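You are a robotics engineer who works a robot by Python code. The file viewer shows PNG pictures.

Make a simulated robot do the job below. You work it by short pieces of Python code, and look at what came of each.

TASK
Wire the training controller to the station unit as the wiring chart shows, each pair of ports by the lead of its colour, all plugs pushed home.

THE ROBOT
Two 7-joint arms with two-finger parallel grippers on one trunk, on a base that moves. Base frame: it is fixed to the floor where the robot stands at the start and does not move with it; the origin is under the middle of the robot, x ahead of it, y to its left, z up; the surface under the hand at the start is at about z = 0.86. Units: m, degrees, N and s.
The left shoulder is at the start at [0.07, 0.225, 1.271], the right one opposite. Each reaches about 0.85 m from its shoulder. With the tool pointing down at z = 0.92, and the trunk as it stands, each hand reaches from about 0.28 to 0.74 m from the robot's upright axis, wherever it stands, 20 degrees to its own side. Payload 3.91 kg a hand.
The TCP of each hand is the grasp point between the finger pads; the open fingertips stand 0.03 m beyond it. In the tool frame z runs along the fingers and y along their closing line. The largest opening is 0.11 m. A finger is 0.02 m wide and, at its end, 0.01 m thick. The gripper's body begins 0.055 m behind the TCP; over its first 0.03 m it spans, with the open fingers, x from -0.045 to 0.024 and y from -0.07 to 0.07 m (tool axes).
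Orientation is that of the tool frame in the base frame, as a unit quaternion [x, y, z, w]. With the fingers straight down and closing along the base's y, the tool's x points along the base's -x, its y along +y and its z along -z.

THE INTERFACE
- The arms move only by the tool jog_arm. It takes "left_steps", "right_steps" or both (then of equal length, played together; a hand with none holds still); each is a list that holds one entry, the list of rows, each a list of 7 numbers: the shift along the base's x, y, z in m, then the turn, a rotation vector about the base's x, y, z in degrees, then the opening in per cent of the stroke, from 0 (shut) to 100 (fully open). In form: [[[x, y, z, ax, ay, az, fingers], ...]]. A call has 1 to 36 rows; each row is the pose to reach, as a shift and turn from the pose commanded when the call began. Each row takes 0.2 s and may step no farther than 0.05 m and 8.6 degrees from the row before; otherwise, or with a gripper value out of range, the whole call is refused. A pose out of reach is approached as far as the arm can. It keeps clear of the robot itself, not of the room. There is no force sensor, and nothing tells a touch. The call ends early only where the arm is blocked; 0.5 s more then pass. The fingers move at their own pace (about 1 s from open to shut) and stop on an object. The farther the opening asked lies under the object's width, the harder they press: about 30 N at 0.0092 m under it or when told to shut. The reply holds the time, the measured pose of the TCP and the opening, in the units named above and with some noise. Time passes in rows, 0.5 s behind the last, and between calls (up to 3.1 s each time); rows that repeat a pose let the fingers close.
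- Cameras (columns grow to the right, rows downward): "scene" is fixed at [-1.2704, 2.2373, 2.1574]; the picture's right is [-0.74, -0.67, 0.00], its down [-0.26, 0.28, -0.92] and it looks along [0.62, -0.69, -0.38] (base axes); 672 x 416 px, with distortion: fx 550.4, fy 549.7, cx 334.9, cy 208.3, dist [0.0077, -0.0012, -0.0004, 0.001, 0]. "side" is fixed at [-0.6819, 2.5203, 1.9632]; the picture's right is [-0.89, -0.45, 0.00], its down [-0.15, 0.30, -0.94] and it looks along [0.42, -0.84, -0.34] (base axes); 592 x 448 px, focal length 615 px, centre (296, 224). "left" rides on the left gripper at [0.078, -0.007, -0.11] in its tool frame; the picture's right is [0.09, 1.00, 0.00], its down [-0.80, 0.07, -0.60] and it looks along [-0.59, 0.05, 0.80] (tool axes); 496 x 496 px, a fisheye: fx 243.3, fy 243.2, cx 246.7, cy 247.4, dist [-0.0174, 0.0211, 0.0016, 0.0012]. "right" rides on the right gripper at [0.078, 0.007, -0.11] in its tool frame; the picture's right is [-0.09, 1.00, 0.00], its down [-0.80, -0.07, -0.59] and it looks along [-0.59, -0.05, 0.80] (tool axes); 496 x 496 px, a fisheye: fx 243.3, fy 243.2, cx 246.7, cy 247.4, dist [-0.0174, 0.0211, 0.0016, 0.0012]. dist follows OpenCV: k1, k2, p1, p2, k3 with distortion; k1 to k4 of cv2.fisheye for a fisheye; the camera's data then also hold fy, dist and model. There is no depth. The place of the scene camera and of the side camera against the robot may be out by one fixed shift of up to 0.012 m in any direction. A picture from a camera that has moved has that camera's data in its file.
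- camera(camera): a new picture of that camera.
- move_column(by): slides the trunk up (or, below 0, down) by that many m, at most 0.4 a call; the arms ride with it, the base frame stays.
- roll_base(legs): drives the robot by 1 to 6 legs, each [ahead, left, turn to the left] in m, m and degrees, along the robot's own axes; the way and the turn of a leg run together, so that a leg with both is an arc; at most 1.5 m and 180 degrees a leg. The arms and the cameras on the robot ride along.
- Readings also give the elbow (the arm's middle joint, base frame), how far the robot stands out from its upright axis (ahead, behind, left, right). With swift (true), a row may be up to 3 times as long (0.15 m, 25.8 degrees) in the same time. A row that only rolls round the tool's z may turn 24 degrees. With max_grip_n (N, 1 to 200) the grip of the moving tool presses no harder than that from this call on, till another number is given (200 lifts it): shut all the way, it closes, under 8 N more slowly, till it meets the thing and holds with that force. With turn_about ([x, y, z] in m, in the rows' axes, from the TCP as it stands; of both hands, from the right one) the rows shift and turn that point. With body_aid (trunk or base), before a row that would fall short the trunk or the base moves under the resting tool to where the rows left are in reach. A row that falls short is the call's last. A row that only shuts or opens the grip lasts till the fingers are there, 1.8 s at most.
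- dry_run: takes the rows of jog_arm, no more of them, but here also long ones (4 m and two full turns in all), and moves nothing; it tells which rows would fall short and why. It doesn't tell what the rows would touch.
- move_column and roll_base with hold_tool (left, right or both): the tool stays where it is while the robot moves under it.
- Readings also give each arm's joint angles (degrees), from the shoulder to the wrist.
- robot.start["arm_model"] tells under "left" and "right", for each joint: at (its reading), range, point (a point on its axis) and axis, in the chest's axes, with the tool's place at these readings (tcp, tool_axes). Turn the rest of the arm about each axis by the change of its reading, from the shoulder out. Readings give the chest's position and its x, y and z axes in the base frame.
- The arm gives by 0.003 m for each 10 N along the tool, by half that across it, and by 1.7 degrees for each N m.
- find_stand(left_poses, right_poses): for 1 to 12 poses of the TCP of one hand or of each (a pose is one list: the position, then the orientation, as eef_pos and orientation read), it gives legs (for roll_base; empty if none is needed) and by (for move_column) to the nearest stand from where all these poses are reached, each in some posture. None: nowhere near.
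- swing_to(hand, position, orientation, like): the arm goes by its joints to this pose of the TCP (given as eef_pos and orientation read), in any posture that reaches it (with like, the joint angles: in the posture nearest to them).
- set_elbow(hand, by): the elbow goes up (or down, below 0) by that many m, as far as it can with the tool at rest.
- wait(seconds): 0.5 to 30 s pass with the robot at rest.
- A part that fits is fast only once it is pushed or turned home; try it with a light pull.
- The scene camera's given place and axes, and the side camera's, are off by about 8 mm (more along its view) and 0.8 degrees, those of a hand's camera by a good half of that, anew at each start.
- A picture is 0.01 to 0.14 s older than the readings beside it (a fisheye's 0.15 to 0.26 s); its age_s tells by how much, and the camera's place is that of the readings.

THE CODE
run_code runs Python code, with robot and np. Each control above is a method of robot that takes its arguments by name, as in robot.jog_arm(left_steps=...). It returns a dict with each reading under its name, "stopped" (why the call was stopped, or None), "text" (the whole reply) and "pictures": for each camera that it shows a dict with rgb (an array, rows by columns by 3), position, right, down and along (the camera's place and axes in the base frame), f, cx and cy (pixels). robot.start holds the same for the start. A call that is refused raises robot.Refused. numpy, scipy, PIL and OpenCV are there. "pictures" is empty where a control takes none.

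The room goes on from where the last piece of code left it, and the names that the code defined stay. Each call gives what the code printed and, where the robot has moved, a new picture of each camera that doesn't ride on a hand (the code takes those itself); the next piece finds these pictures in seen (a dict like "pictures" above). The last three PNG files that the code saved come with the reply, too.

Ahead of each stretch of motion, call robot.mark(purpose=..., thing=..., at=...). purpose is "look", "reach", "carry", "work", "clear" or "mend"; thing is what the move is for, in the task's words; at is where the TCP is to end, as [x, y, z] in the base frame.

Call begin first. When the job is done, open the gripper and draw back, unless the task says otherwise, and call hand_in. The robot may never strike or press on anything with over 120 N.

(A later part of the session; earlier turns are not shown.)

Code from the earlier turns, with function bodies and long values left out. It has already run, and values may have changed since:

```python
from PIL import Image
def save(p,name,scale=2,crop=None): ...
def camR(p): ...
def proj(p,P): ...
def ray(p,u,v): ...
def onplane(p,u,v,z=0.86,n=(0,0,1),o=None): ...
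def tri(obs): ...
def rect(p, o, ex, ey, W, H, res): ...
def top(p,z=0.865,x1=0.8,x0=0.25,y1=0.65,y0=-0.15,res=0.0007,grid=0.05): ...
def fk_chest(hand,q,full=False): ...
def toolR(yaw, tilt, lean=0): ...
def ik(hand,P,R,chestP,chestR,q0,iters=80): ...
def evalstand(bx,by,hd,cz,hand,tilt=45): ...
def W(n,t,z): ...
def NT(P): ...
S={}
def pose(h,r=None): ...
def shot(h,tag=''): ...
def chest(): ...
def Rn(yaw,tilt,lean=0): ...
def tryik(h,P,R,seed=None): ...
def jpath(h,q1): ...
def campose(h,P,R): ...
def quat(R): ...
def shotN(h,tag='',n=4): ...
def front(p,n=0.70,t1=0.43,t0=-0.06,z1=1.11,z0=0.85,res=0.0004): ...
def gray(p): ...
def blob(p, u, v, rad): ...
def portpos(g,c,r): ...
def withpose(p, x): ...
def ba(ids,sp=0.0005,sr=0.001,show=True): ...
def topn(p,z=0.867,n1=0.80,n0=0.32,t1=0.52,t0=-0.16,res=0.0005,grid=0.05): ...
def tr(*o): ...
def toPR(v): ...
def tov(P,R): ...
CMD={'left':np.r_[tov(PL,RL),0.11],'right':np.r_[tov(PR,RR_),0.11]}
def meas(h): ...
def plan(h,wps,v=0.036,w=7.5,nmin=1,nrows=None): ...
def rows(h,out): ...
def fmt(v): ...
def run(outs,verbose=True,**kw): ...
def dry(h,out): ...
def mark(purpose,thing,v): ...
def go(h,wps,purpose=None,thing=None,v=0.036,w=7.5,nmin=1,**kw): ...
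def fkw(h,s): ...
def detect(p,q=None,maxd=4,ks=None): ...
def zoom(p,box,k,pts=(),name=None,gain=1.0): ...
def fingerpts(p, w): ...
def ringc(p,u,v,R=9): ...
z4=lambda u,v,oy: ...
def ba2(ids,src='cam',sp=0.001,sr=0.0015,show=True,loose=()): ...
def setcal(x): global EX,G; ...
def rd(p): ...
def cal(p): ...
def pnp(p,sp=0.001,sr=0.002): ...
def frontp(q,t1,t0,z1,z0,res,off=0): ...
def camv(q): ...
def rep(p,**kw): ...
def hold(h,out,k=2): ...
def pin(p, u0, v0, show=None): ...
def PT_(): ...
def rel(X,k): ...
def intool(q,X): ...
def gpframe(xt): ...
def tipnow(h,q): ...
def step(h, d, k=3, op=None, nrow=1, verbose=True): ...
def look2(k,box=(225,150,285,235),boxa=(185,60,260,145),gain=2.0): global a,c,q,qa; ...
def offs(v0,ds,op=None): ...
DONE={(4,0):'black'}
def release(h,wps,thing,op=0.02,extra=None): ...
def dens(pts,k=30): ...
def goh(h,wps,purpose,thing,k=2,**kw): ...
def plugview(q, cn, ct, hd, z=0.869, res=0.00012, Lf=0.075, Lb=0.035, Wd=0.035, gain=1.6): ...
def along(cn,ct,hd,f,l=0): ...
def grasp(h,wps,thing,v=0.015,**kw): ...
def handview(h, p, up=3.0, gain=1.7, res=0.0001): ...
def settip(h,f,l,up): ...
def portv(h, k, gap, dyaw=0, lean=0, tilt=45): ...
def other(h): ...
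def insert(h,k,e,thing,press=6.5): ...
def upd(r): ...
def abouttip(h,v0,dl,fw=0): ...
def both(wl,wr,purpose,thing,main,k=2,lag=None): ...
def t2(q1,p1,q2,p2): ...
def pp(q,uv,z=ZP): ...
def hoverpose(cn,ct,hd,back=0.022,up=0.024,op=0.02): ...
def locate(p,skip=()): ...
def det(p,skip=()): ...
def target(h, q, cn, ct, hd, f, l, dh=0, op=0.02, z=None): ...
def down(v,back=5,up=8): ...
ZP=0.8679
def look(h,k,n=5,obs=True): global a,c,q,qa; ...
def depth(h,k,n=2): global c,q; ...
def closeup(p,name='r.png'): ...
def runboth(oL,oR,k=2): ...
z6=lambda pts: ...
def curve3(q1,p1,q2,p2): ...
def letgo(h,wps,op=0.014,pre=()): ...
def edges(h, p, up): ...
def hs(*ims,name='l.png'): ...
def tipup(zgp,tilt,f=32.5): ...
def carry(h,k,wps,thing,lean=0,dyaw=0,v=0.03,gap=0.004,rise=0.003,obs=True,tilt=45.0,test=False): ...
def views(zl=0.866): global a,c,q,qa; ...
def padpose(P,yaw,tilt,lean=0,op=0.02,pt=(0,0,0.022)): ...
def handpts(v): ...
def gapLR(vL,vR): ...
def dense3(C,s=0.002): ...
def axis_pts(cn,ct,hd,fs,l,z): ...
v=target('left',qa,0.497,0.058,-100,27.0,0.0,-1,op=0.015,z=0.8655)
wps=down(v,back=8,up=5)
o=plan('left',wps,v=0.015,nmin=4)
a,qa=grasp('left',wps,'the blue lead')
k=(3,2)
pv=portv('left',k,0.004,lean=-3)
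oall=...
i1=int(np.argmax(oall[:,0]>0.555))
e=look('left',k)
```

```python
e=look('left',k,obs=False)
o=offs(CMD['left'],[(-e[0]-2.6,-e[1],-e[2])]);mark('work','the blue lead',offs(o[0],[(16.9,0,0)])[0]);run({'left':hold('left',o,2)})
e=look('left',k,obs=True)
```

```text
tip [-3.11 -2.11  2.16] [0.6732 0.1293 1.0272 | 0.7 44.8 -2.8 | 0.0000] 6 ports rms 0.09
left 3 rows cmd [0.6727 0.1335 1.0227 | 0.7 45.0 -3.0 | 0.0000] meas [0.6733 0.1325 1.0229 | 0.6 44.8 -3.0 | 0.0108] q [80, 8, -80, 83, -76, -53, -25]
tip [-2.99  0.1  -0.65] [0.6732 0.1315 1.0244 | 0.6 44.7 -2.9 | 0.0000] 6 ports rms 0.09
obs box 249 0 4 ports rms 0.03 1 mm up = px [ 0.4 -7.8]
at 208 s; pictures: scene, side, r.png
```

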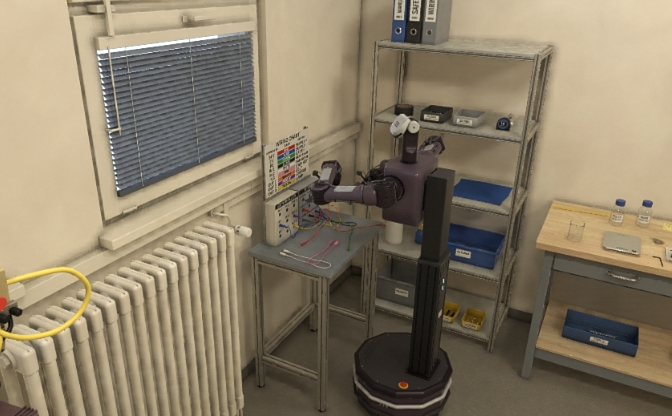

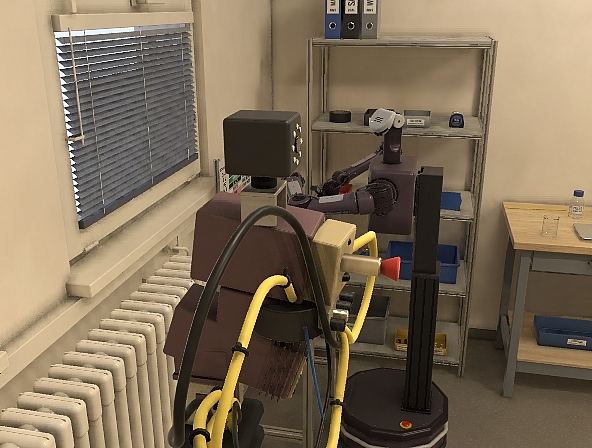

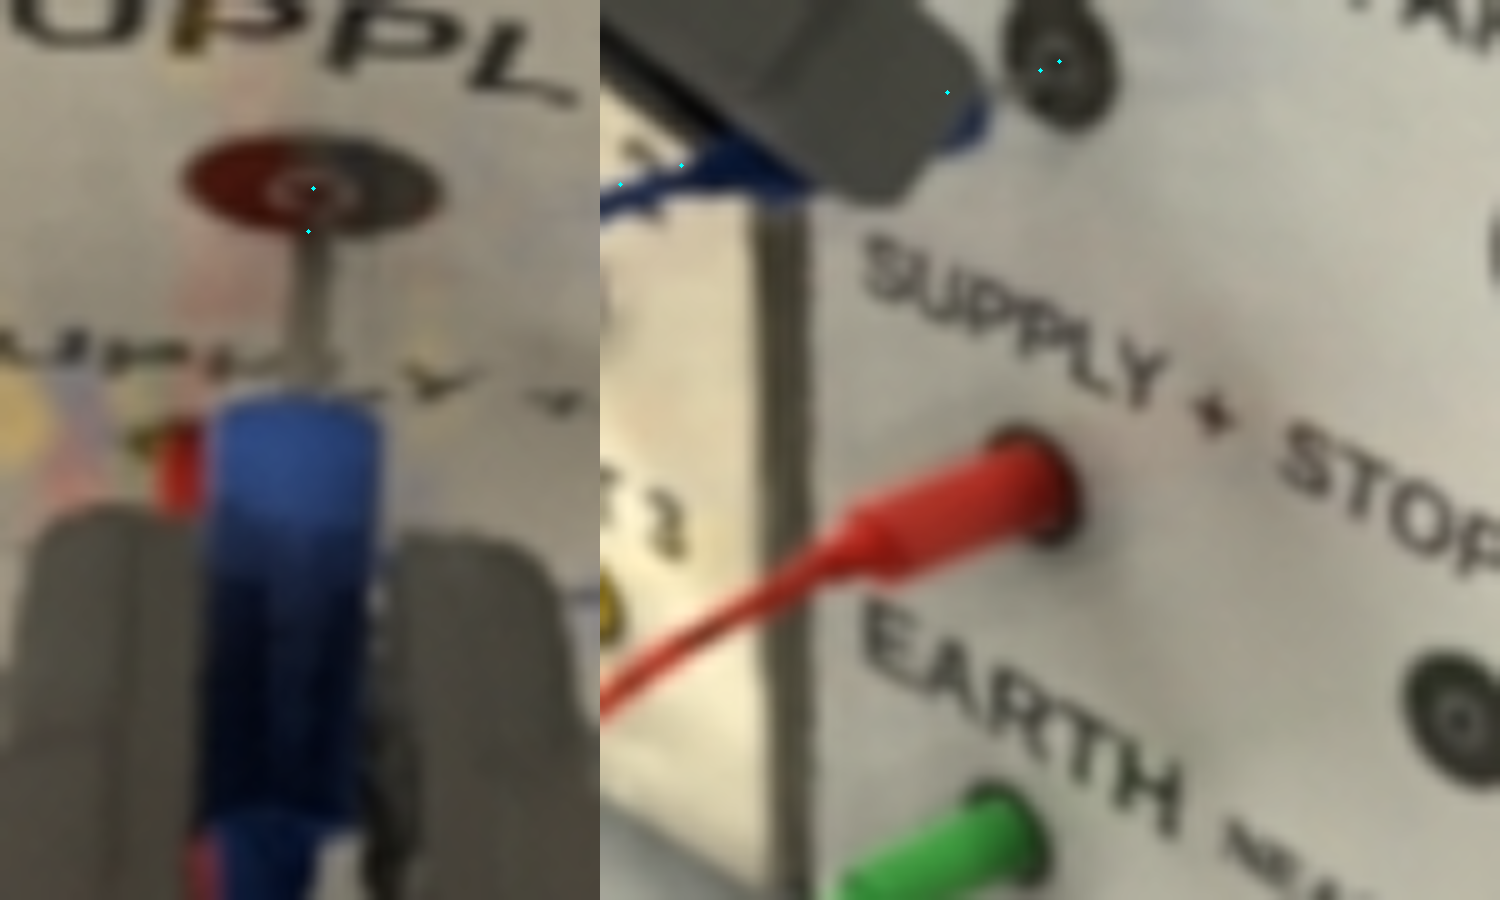

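```python
ok=insert('left',k,e,'the blue lead')
if ok: DONE[k]='blue'
a=shotN('left','in',4);closeup(a,'l.png')
c=shotN('right','over',6);q=det(c);zoom(c,(145,0,315,170),7,name='r.png',gain=1.2)
```

```text
left 5 rows cmd [0.6827 0.1335 1.0234 | 0.7 45.0 -3.0 | 0.0000] meas [0.6810 0.1318 1.0256 | 0.6 44.8 -3.0 | 0.0108] q [81, 8, -80, 81, -74, -52, -27]
  tip [4.68 0.53 0.82] 6 ports rms 0.07 tilt 44.7
left 5 rows cmd [0.6966 0.1337 1.0234 | 0.7 45.0 -3.0 | 0.0000] meas [0.6893 0.1311 1.0268 | 0.5 44.1 -2.7 | 0.0108] q [81, 7, -81, 78, -73, -50, -30]
  tip [13.76  0.23  0.4 ] 5 ports rms 0.06 tilt 44.1
left 3 rows cmd [0.6880 0.1336 1.0234 | 0.7 45.0 -3.0 | 0.0000] meas [0.6912 0.1316 1.0239 | 0.7 44.8 -3.0 | 0.0108] q [81, 8, -81, 80, -73, -51, -29]
  tip [13.68  0.32  0.54] 5 ports rms 0.09 tilt 44.4
holds
right 4 ports rms 0.03 pnp [0.5196 -0.0314 0.9858 | 54.8 52.1 0.1 | 0.0000]
at 211 s; pictures: scene, side, l.png, r.png
```

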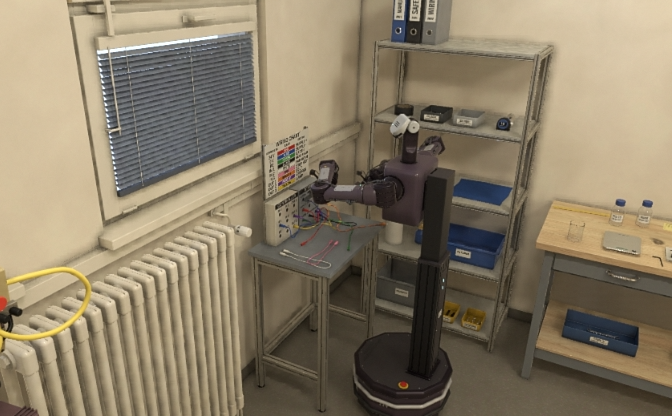

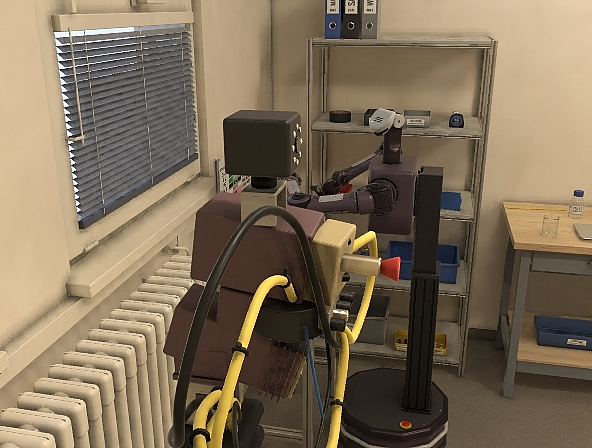

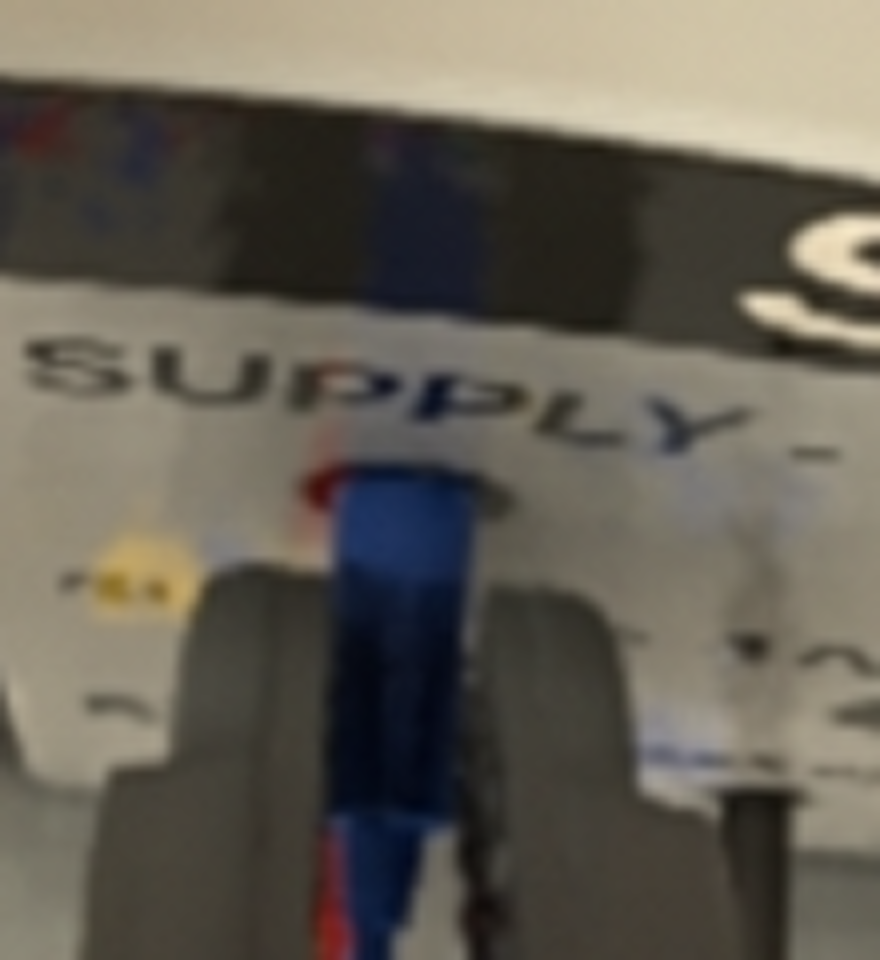

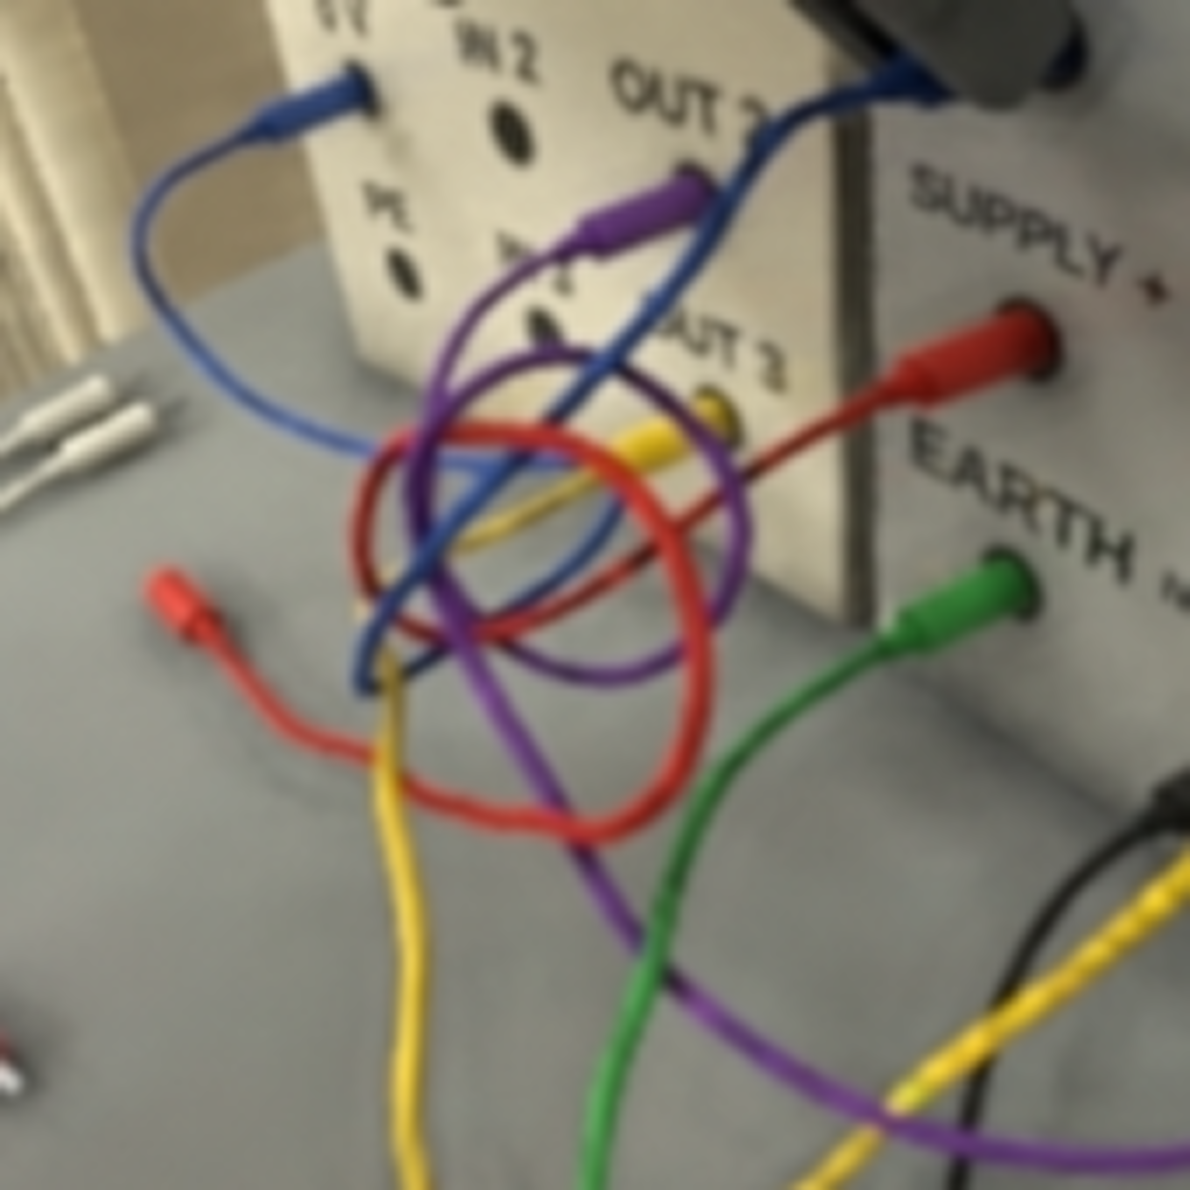

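```python
gt=pp(q,(149,365));gr=pp(q,(168,376));print(gt,gr,'redA',pp(q,(333,160)),pp(q,(346,176)))
hd=np.degrees(np.arctan2(*(gt-gr)[[1,0]]));print(hd)
PARKL2=[0.555,0.56,1.0,-48,52,0,0.02]
oL=release('left',[[0.615,0.22,1.07,-10,46,-2,0.02],[0.575,0.42,1.05,-34,50,0,0.02],PARKL2],'the blue lead')
print(len(oL),dry('left',oL))
```

```text
[0.37151093 0.25853137 0.869     ] [0.38400262 0.22998394 0.869     ] redA [0.60757966 0.34307851 0.869     ] [0.60258434 0.30572619 0.869     ]
113.63305723852784
19 every row is in reach
at 211 s; pictures: scene, side
```

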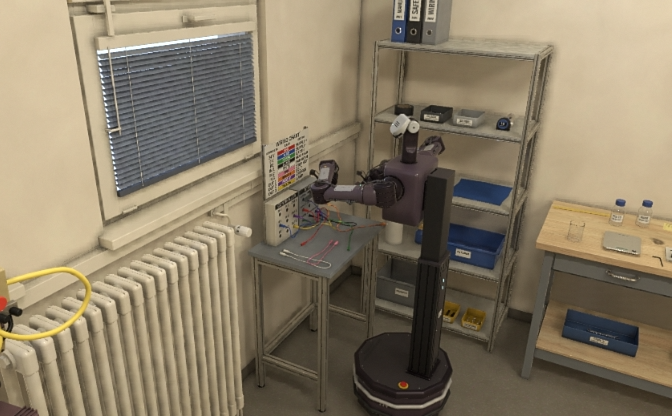

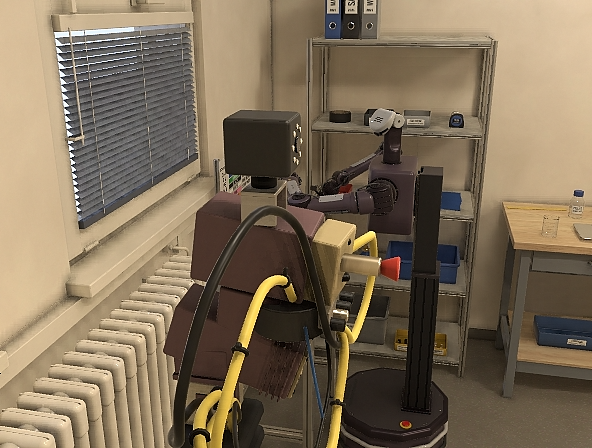

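```python
mark('clear','the blue lead',oL[-1]);run({'left':hold('left',oL,1)})
a=shotN('left','over',6);qa=det(a);c=shotN('right','over',6);q=det(c);save(a,'l.png');save(c,'r.png')
print(NT(S['left_elbow']))
```

```text
left 20 rows cmd [0.5550 0.5600 1.0000 | -48.0 52.0 0.0 | 0.0200] meas [0.5536 0.5595 1.0009 | -47.9 51.8 0.3 | 0.0195] q [72, 97, -88, 105, -30, 28, -119]
left 6 ports rms 0.04 pnp [0.5540 0.5602 1.0009 | -47.8 51.9 0.2 | 0.0000]
right 5 ports rms 0.03 pnp [0.5195 -0.0296 0.9859 | 54.9 52.0 0.1 | 0.0000]
[0.11393914 0.71361878 1.2757    ]
at 216 s; pictures: scene, side, l.png, r.png
```

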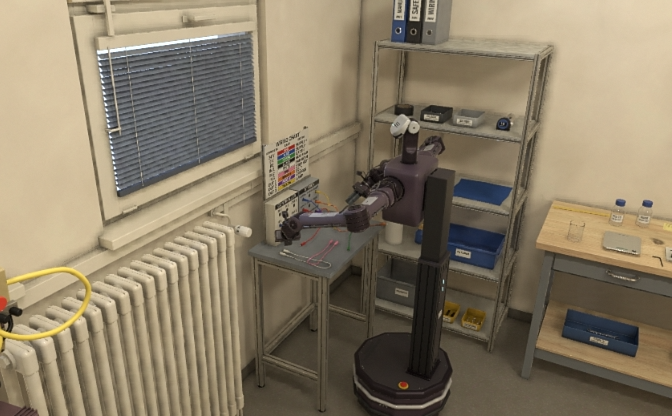

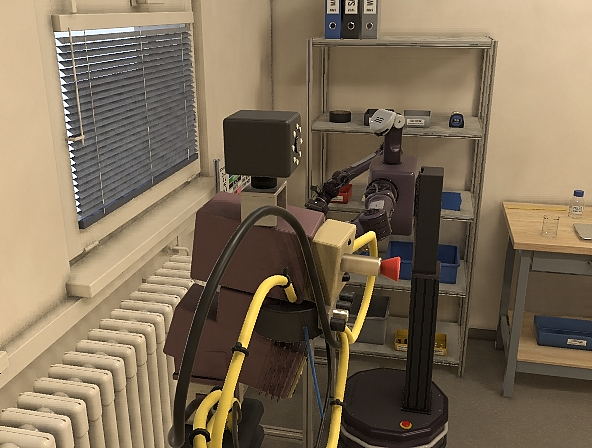

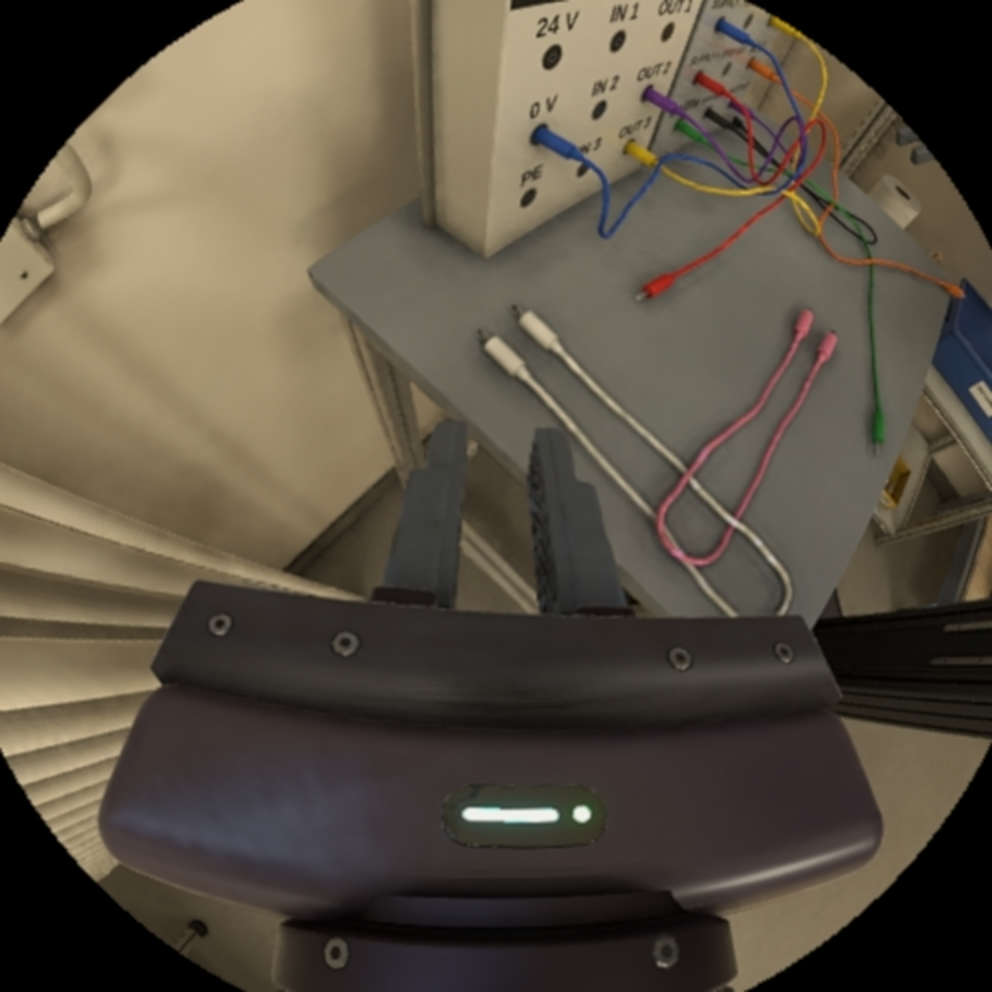

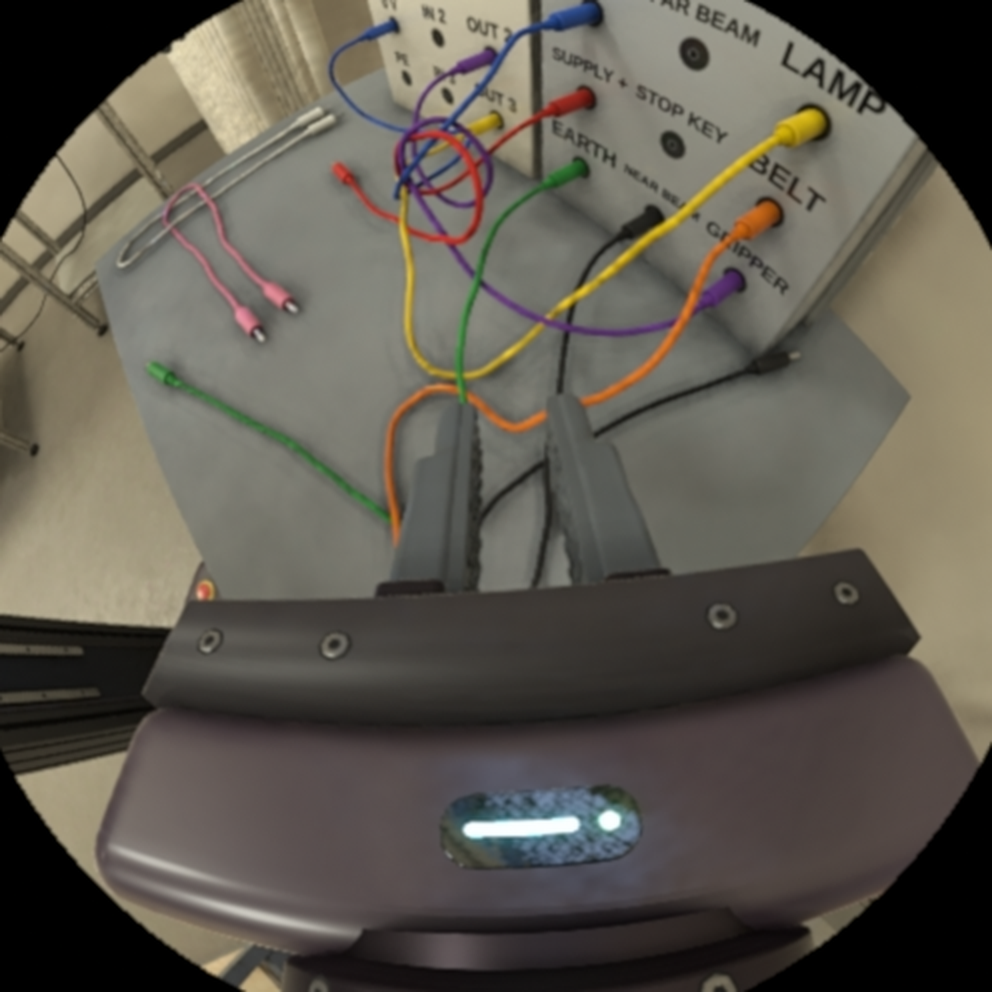

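```python
print('redA tip',pp(qa,(637,300)),'rear',pp(qa,(668,281)),t2(qa,(668,281),q,(346,177)))
print('red');Cr=curve3(qa,[(700,261),(740,230),(775,203),(800,178),(818,152),(824,130)],q,[(346,177),(360,203),(380,218),(410,232),(440,240),(462,240),(476,225),(480,195),(473,160),(455,138),(430,132),(405,143)])
print('blue0V');Cb=curve3(qa,[(585,160),(602,175),(607,200),(606,232),(625,212),(648,185),(665,160),(690,158),(720,170)],q,[(366,36),(345,46),(333,62),(334,82),(350,105),(380,124),(410,132),(440,136),(462,138),(468,150),(455,168),(430,183),(400,197)])
print('yellow');Cy2=curve3(qa,[(660,166),(690,182),(730,192),(770,192),(795,198)],q,[(470,130),(440,148),(415,168),(404,195),(403,230),(409,270),(408,320)])
A=topn(qa,n1=0.72,n0=0.30,t1=0.52,t0=-0.16,res=0.0006);Image.fromarray(np.clip(A*1.5,0,255).astype(np.uint8)).save('l.png')
zoom(a,(290,10,440,160),8,name='r.png',gain=1.4)
```

```text
redA tip [0.60344314 0.3458008  0.869     ] rear [0.59946995 0.30576259 0.869     ] (array([0.6003, 0.3052, 0.8688]), np.float64(0.4))
red
[0.592  0.2758 0.8842] 0.2
[0.5913 0.192  0.8803] 0.2
[0.5841 0.1504 0.907 ] 0.1
[0.5826 0.1119 0.9293] 0.1
[0.5858 0.0832 0.9541] 0.1
[0.5929 0.0835 0.9781] 0.1
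blue0V
[0.6714 0.3621 0.9673] 0.2
[0.6563 0.3623 0.9645] 0.2
[0.6455 0.3663 0.9521] 0.2
[0.6409 0.3612 0.9224] 0.2
[0.6366 0.353  0.9414] 0.2
[0.6349 0.338  0.9611] 0.2
[0.6366 0.3233 0.9771] 0.2
[0.6271 0.3075 0.9805] 0.2
[0.6121 0.2822 0.9723] 0.2
yellow
[0.6771 0.2259 0.9071] 0.2
[0.6472 0.2202 0.9078] 0.2
[0.6161 0.2014 0.914 ] 0.2
[0.5912 0.1691 0.9233] 0.2
[0.5723 0.1406 0.9212] 0.1
at 216 s; pictures: l.png, r.png
```

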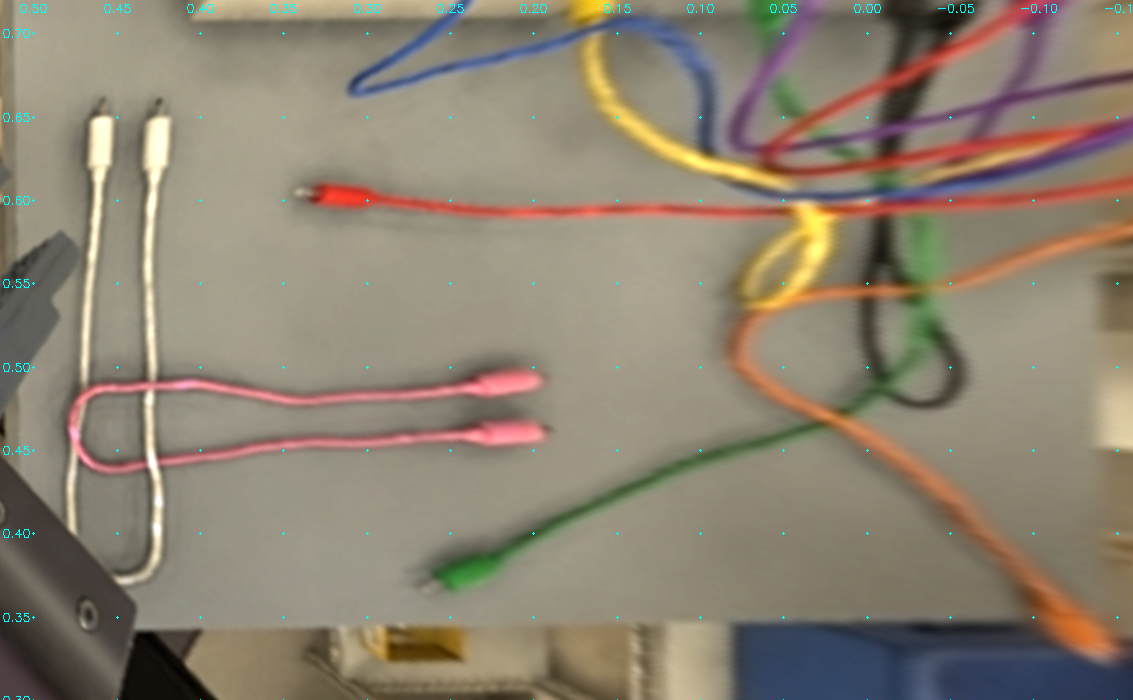

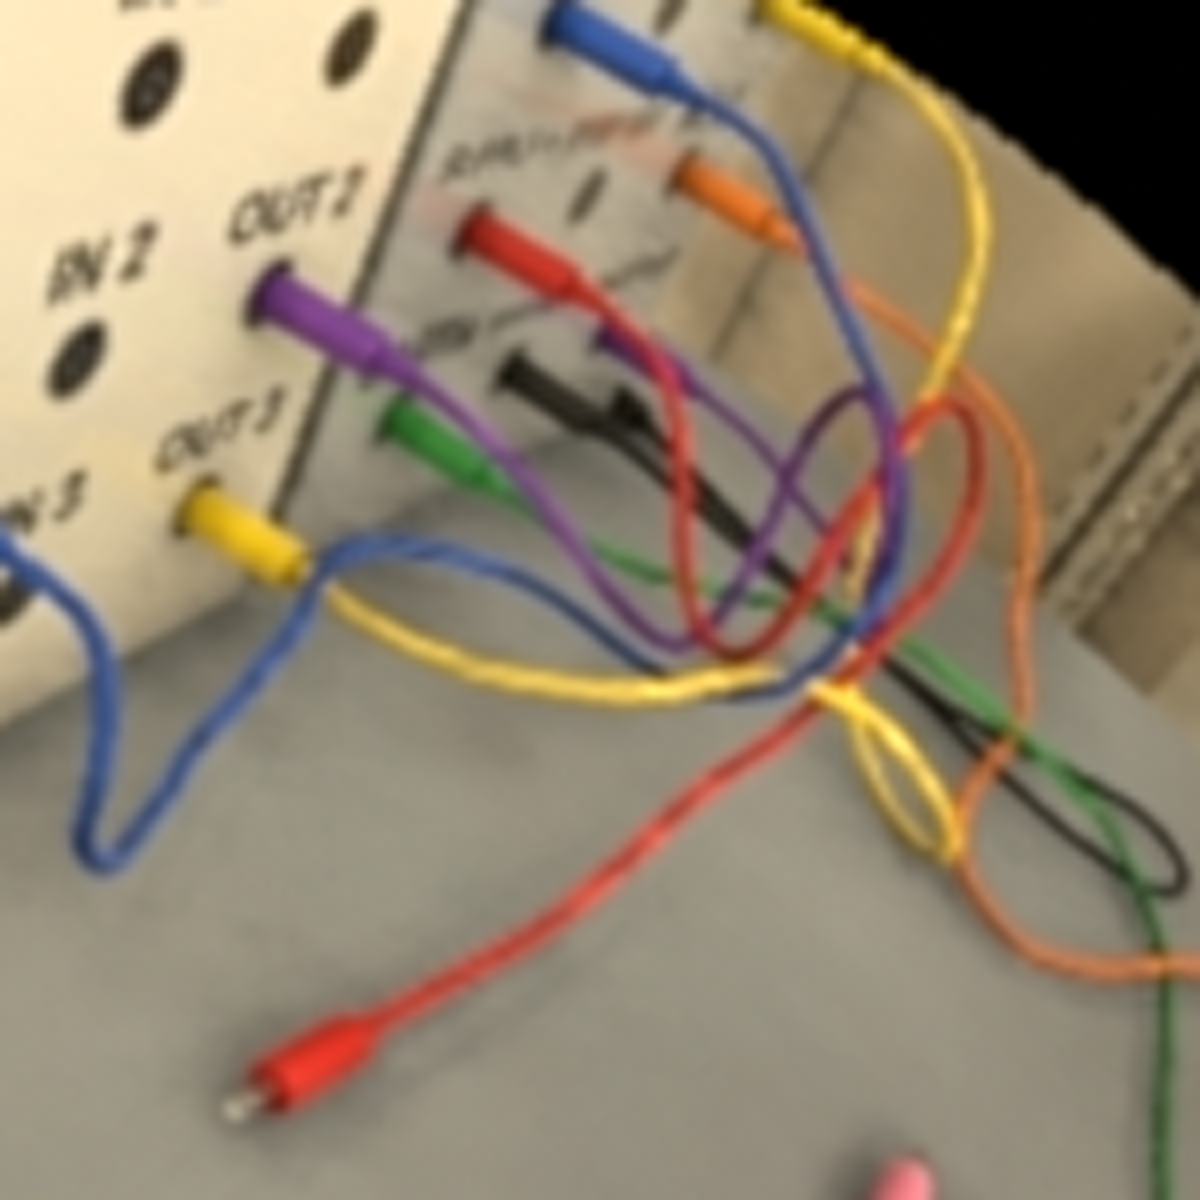

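```python
hv=hoverpose(0.3768,0.2385,114,back=0.022,up=0.026,op=0.019)
oR=plan('right',[[0.455,0.06,0.985,80,48,0,0.02],[0.405,0.17,0.94,106,45,0,0.019],hv])
print(len(oR),dry('right',oR))
settip('right',33,0.3,2.0)
def rows_long(h,wps):
    c0=CMD[h].copy();o=plan(h,wps,v=0.048,w=8.4);return o
for ln in (25,12,0):
    pv=portv('right',(0,0),0.004,lean=ln)
    P0,R0=toPR(CMD['right'])
    wps=[oR[len(oR)//2],hv,[0.3768,0.2385,0.866,114,45,0,0],[0.40,0.37,0.98,95,45,0,0],[0.48,0.43,0.99,65,45,ln*0.3,0],[0.555,0.41,0.95,30,45,ln*0.7,0],[0.605,0.368,0.89,5,45,ln,0],pv,offs(pv,[(34,0,0)])[0]]
    print(ln,robot.dry_run(right_steps=rows('right',np.array(wps,float)))['text'][:330])
    print([float(round(gapLR(CMD['left'],w_),3)) for w_ in wps[3:]])
```

```text
11 every row is in reach
25 every row is in reach
[0.195, 0.105, 0.115, 0.144, 0.141, 0.147]
12 every row is in reach
[0.195, 0.105, 0.11, 0.128, 0.128, 0.129]
0 every row is in reach
[0.195, 0.105, 0.102, 0.107, 0.11, 0.115]
at 216 s; pictures: scene, side
```

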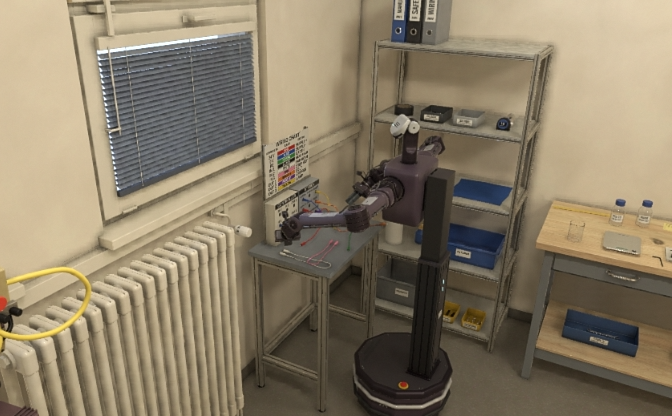

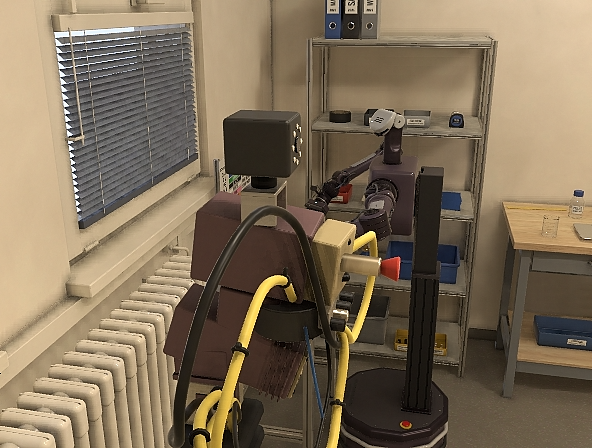

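```python
mark('reach','the green lead',oR[-1]);run({'right':hold('right',oR,2)})
c=shotN('right','hover',4);q=det(c);save(c,'r.png')
hs(plugview(q,0.3768,0.2385,114,z=ZP,Lf=0.05),name='p.png')
```

```text
right 13 rows cmd [0.3857 0.2184 0.8920 | 114.0 45.0 0.0 | 0.0190] meas [0.3856 0.2197 0.8927 | 114.1 44.9 0.1 | 0.0197] q [42, 37, -63, 107, -70, 1, -149]
right 0 ports rms 0.00 pnp [0.3857 0.2197 0.8927 | 114.2 44.9 0.1 | 0.0000]
at 219 s; pictures: scene, side, r.png, p.png
```

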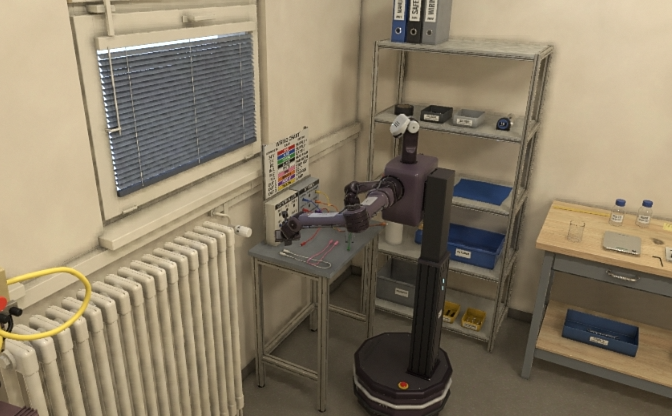

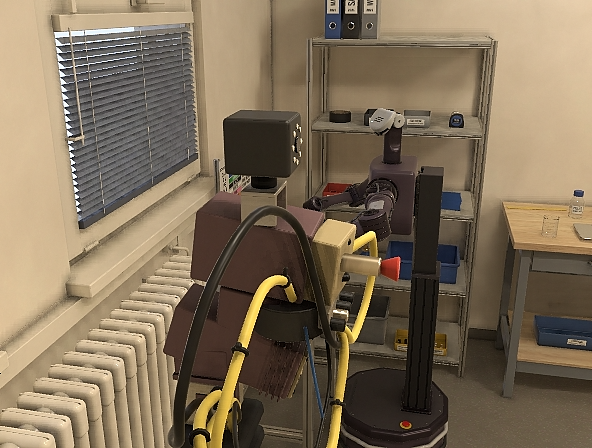

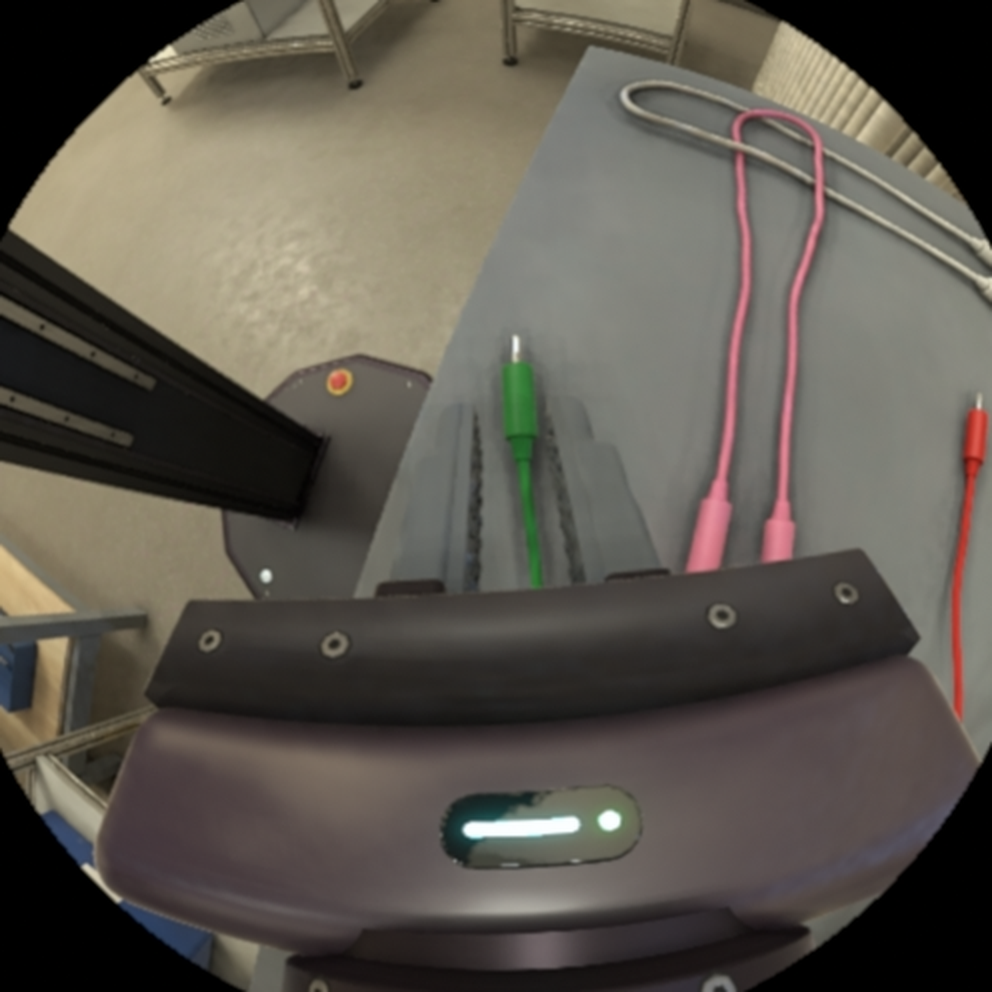

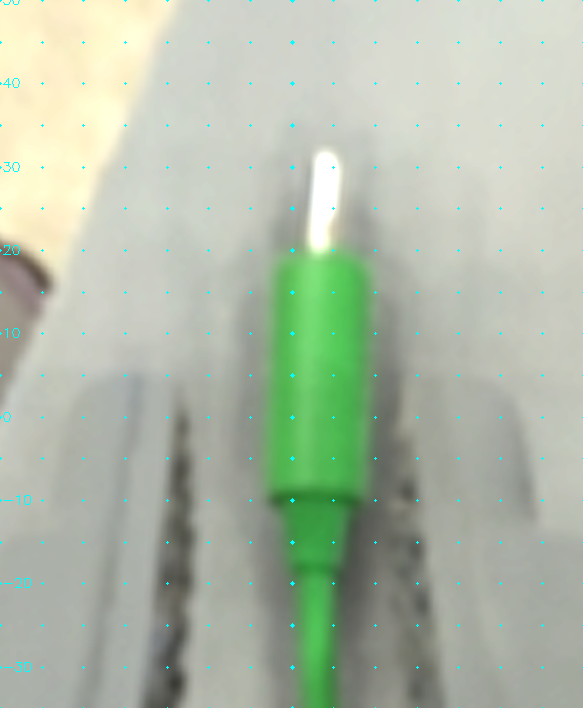

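```python
v=target('right',q,0.3768,0.2385,114,32.2,-3.2,-1.3,op=0.018,z=0.8655);print(fmt(v))
wps=down(v);o=plan('right',wps,v=0.015,nmin=4);print(dry('right',o))
c,q=grasp('right',wps,'the green lead')
hs(handview('right',c,1.8),name='r.png')
```

```text
[0.3801 0.2381 0.8655 | 112.7 45.0 0.0 | 0.0180]
every row is in reach
right 6 rows cmd [0.3801 0.2381 0.8655 | 112.7 45.0 0.0 | 0.0000] meas [0.3819 0.2390 0.8647 | 112.8 44.9 0.2 | 0.0106] q [40, 34, -65, 104, -66, -3, -151]
right 0 ports rms 0.00 pnp [0.3820 0.2390 0.8647 | 112.8 44.9 0.2 | 0.0000]
at 221 s; pictures: scene, side, r.png
```

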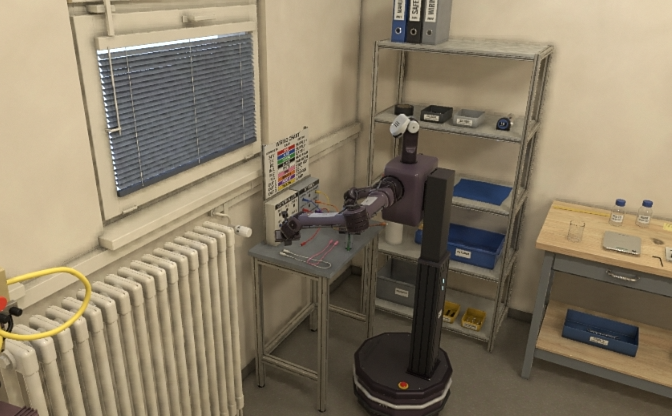

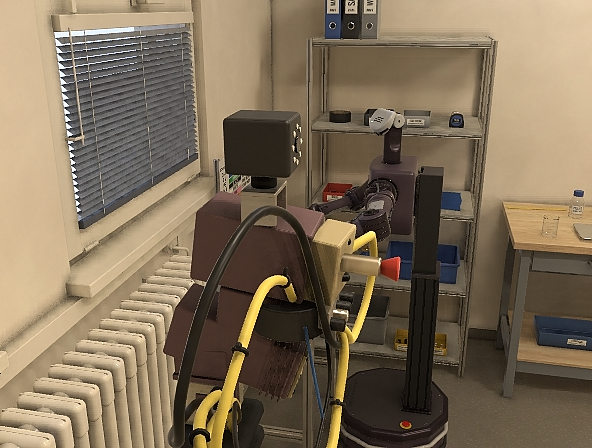

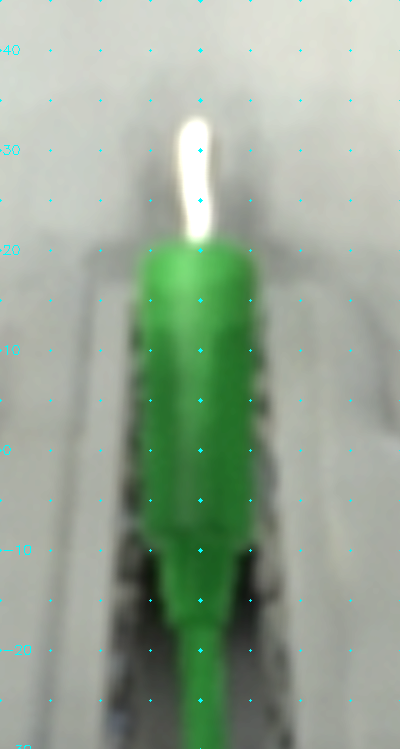

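```python
settip('right',33.3,0.4,2.0)
k=(0,0)
o=plan('right',[[0.381,0.26,0.905,110,45,0,0],[0.405,0.36,0.985,94,45,2,0],[0.48,0.43,0.995,62,45,8,0],[0.545,0.418,0.955,30,45,16,0],[0.585,0.378,0.903,7,45,22,0]],v=0.032)
print(len(o),dry('right',o))
mark('carry','the green lead',portv('right',k,0.004,lean=22));run({'right':hold('right',o,2)})
views()
```

```text
20 every row is in reach
right 22 rows cmd [0.5850 0.3780 0.9030 | 7.0 45.0 22.0 | 0.0000] meas [0.5839 0.3785 0.9040 | 7.1 45.2 21.9 | 0.0106] q [47, 6, -80, 87, -10, -60, -78]
left 6 ports rms 0.05 pnp [0.5541 0.5603 1.0003 | -48.0 51.8 0.0 | 0.0000]
right 2 ports rms 0.03 pnp [0.5848 0.3800 0.9030 | 7.2 45.2 21.9 | 0.0000]
at 226 s; pictures: scene, side, l.png, r.png
```

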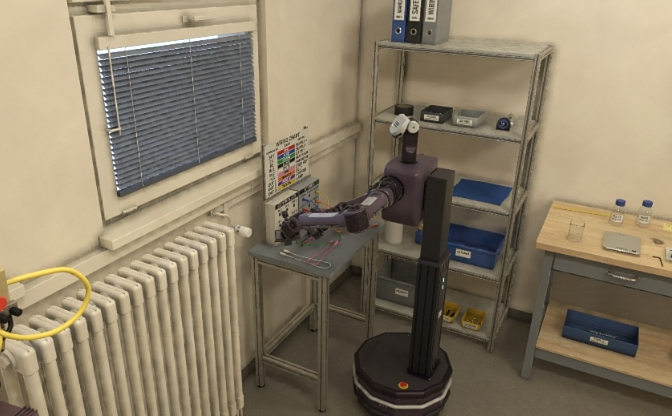

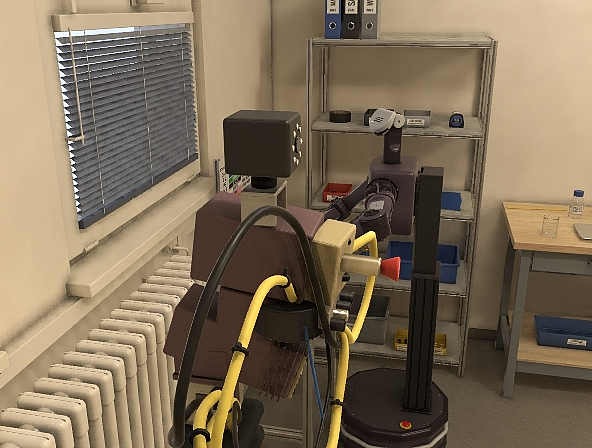

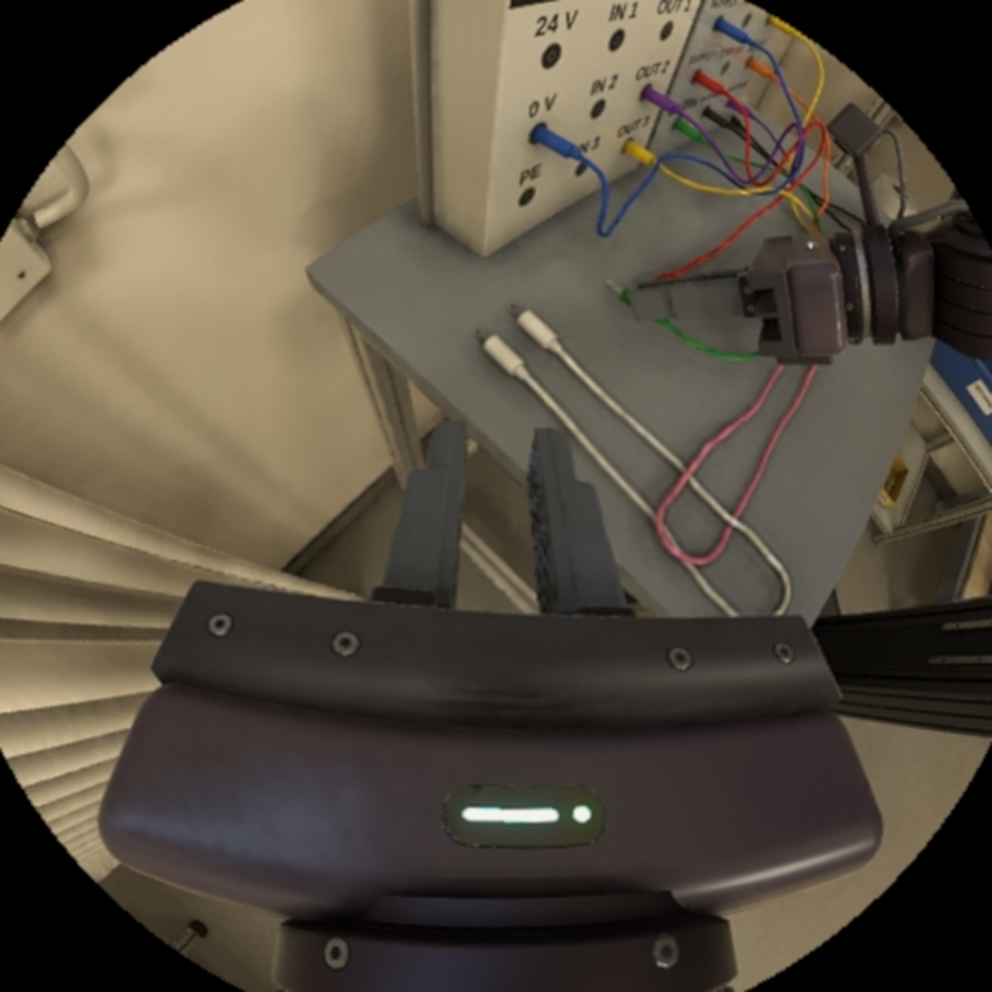

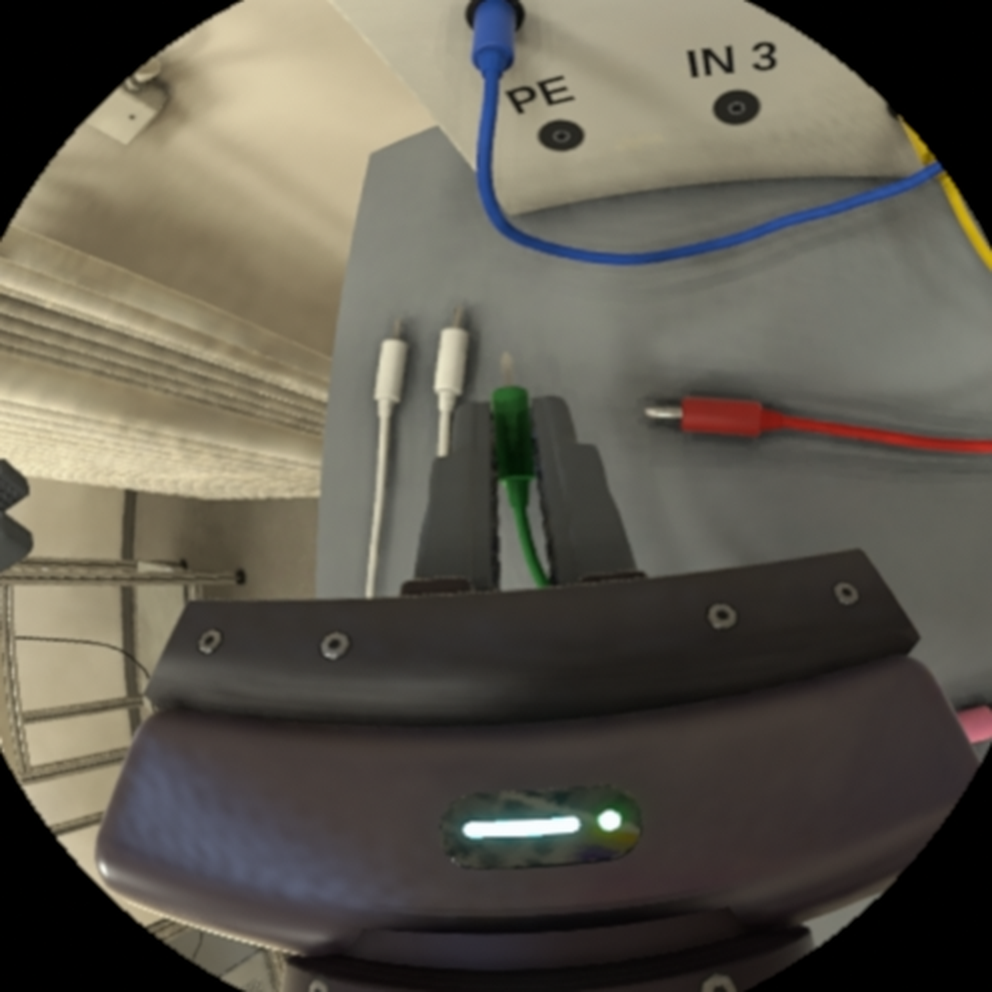

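```python
Cb=curve3(q,[(489,90),(485,140),(485,190),(500,225),(540,247),(590,258),(640,259),(700,248),(760,232),(830,207),(900,183)],qa,[(583,159),(598,170),(605,185),(605,200),(602,220),(604,234),(612,231),(625,212),(640,195),(652,178),(660,162)])
zoom(a,(285,60,425,200),8,name='l.png',gain=1.4)
```

```text
[0.6667 0.3619 0.9669] 0.2
[0.6515 0.3643 0.9626] 0.2
[0.6441 0.369  0.9522] 0.2
[0.6414 0.3705 0.9396] 0.2
[0.6413 0.3643 0.9252] 0.2
[0.6443 0.3529 0.9113] 0.2
[0.6487 0.3386 0.9005] 0.2
[0.6636 0.3179 0.8817] 0.2
[0.6594 0.2966 0.8954] 0.1
[0.7017 0.2538 0.8541] 0.2
[0.7354 0.2016 0.8327] 0.2
at 226 s; pictures: l.png
```

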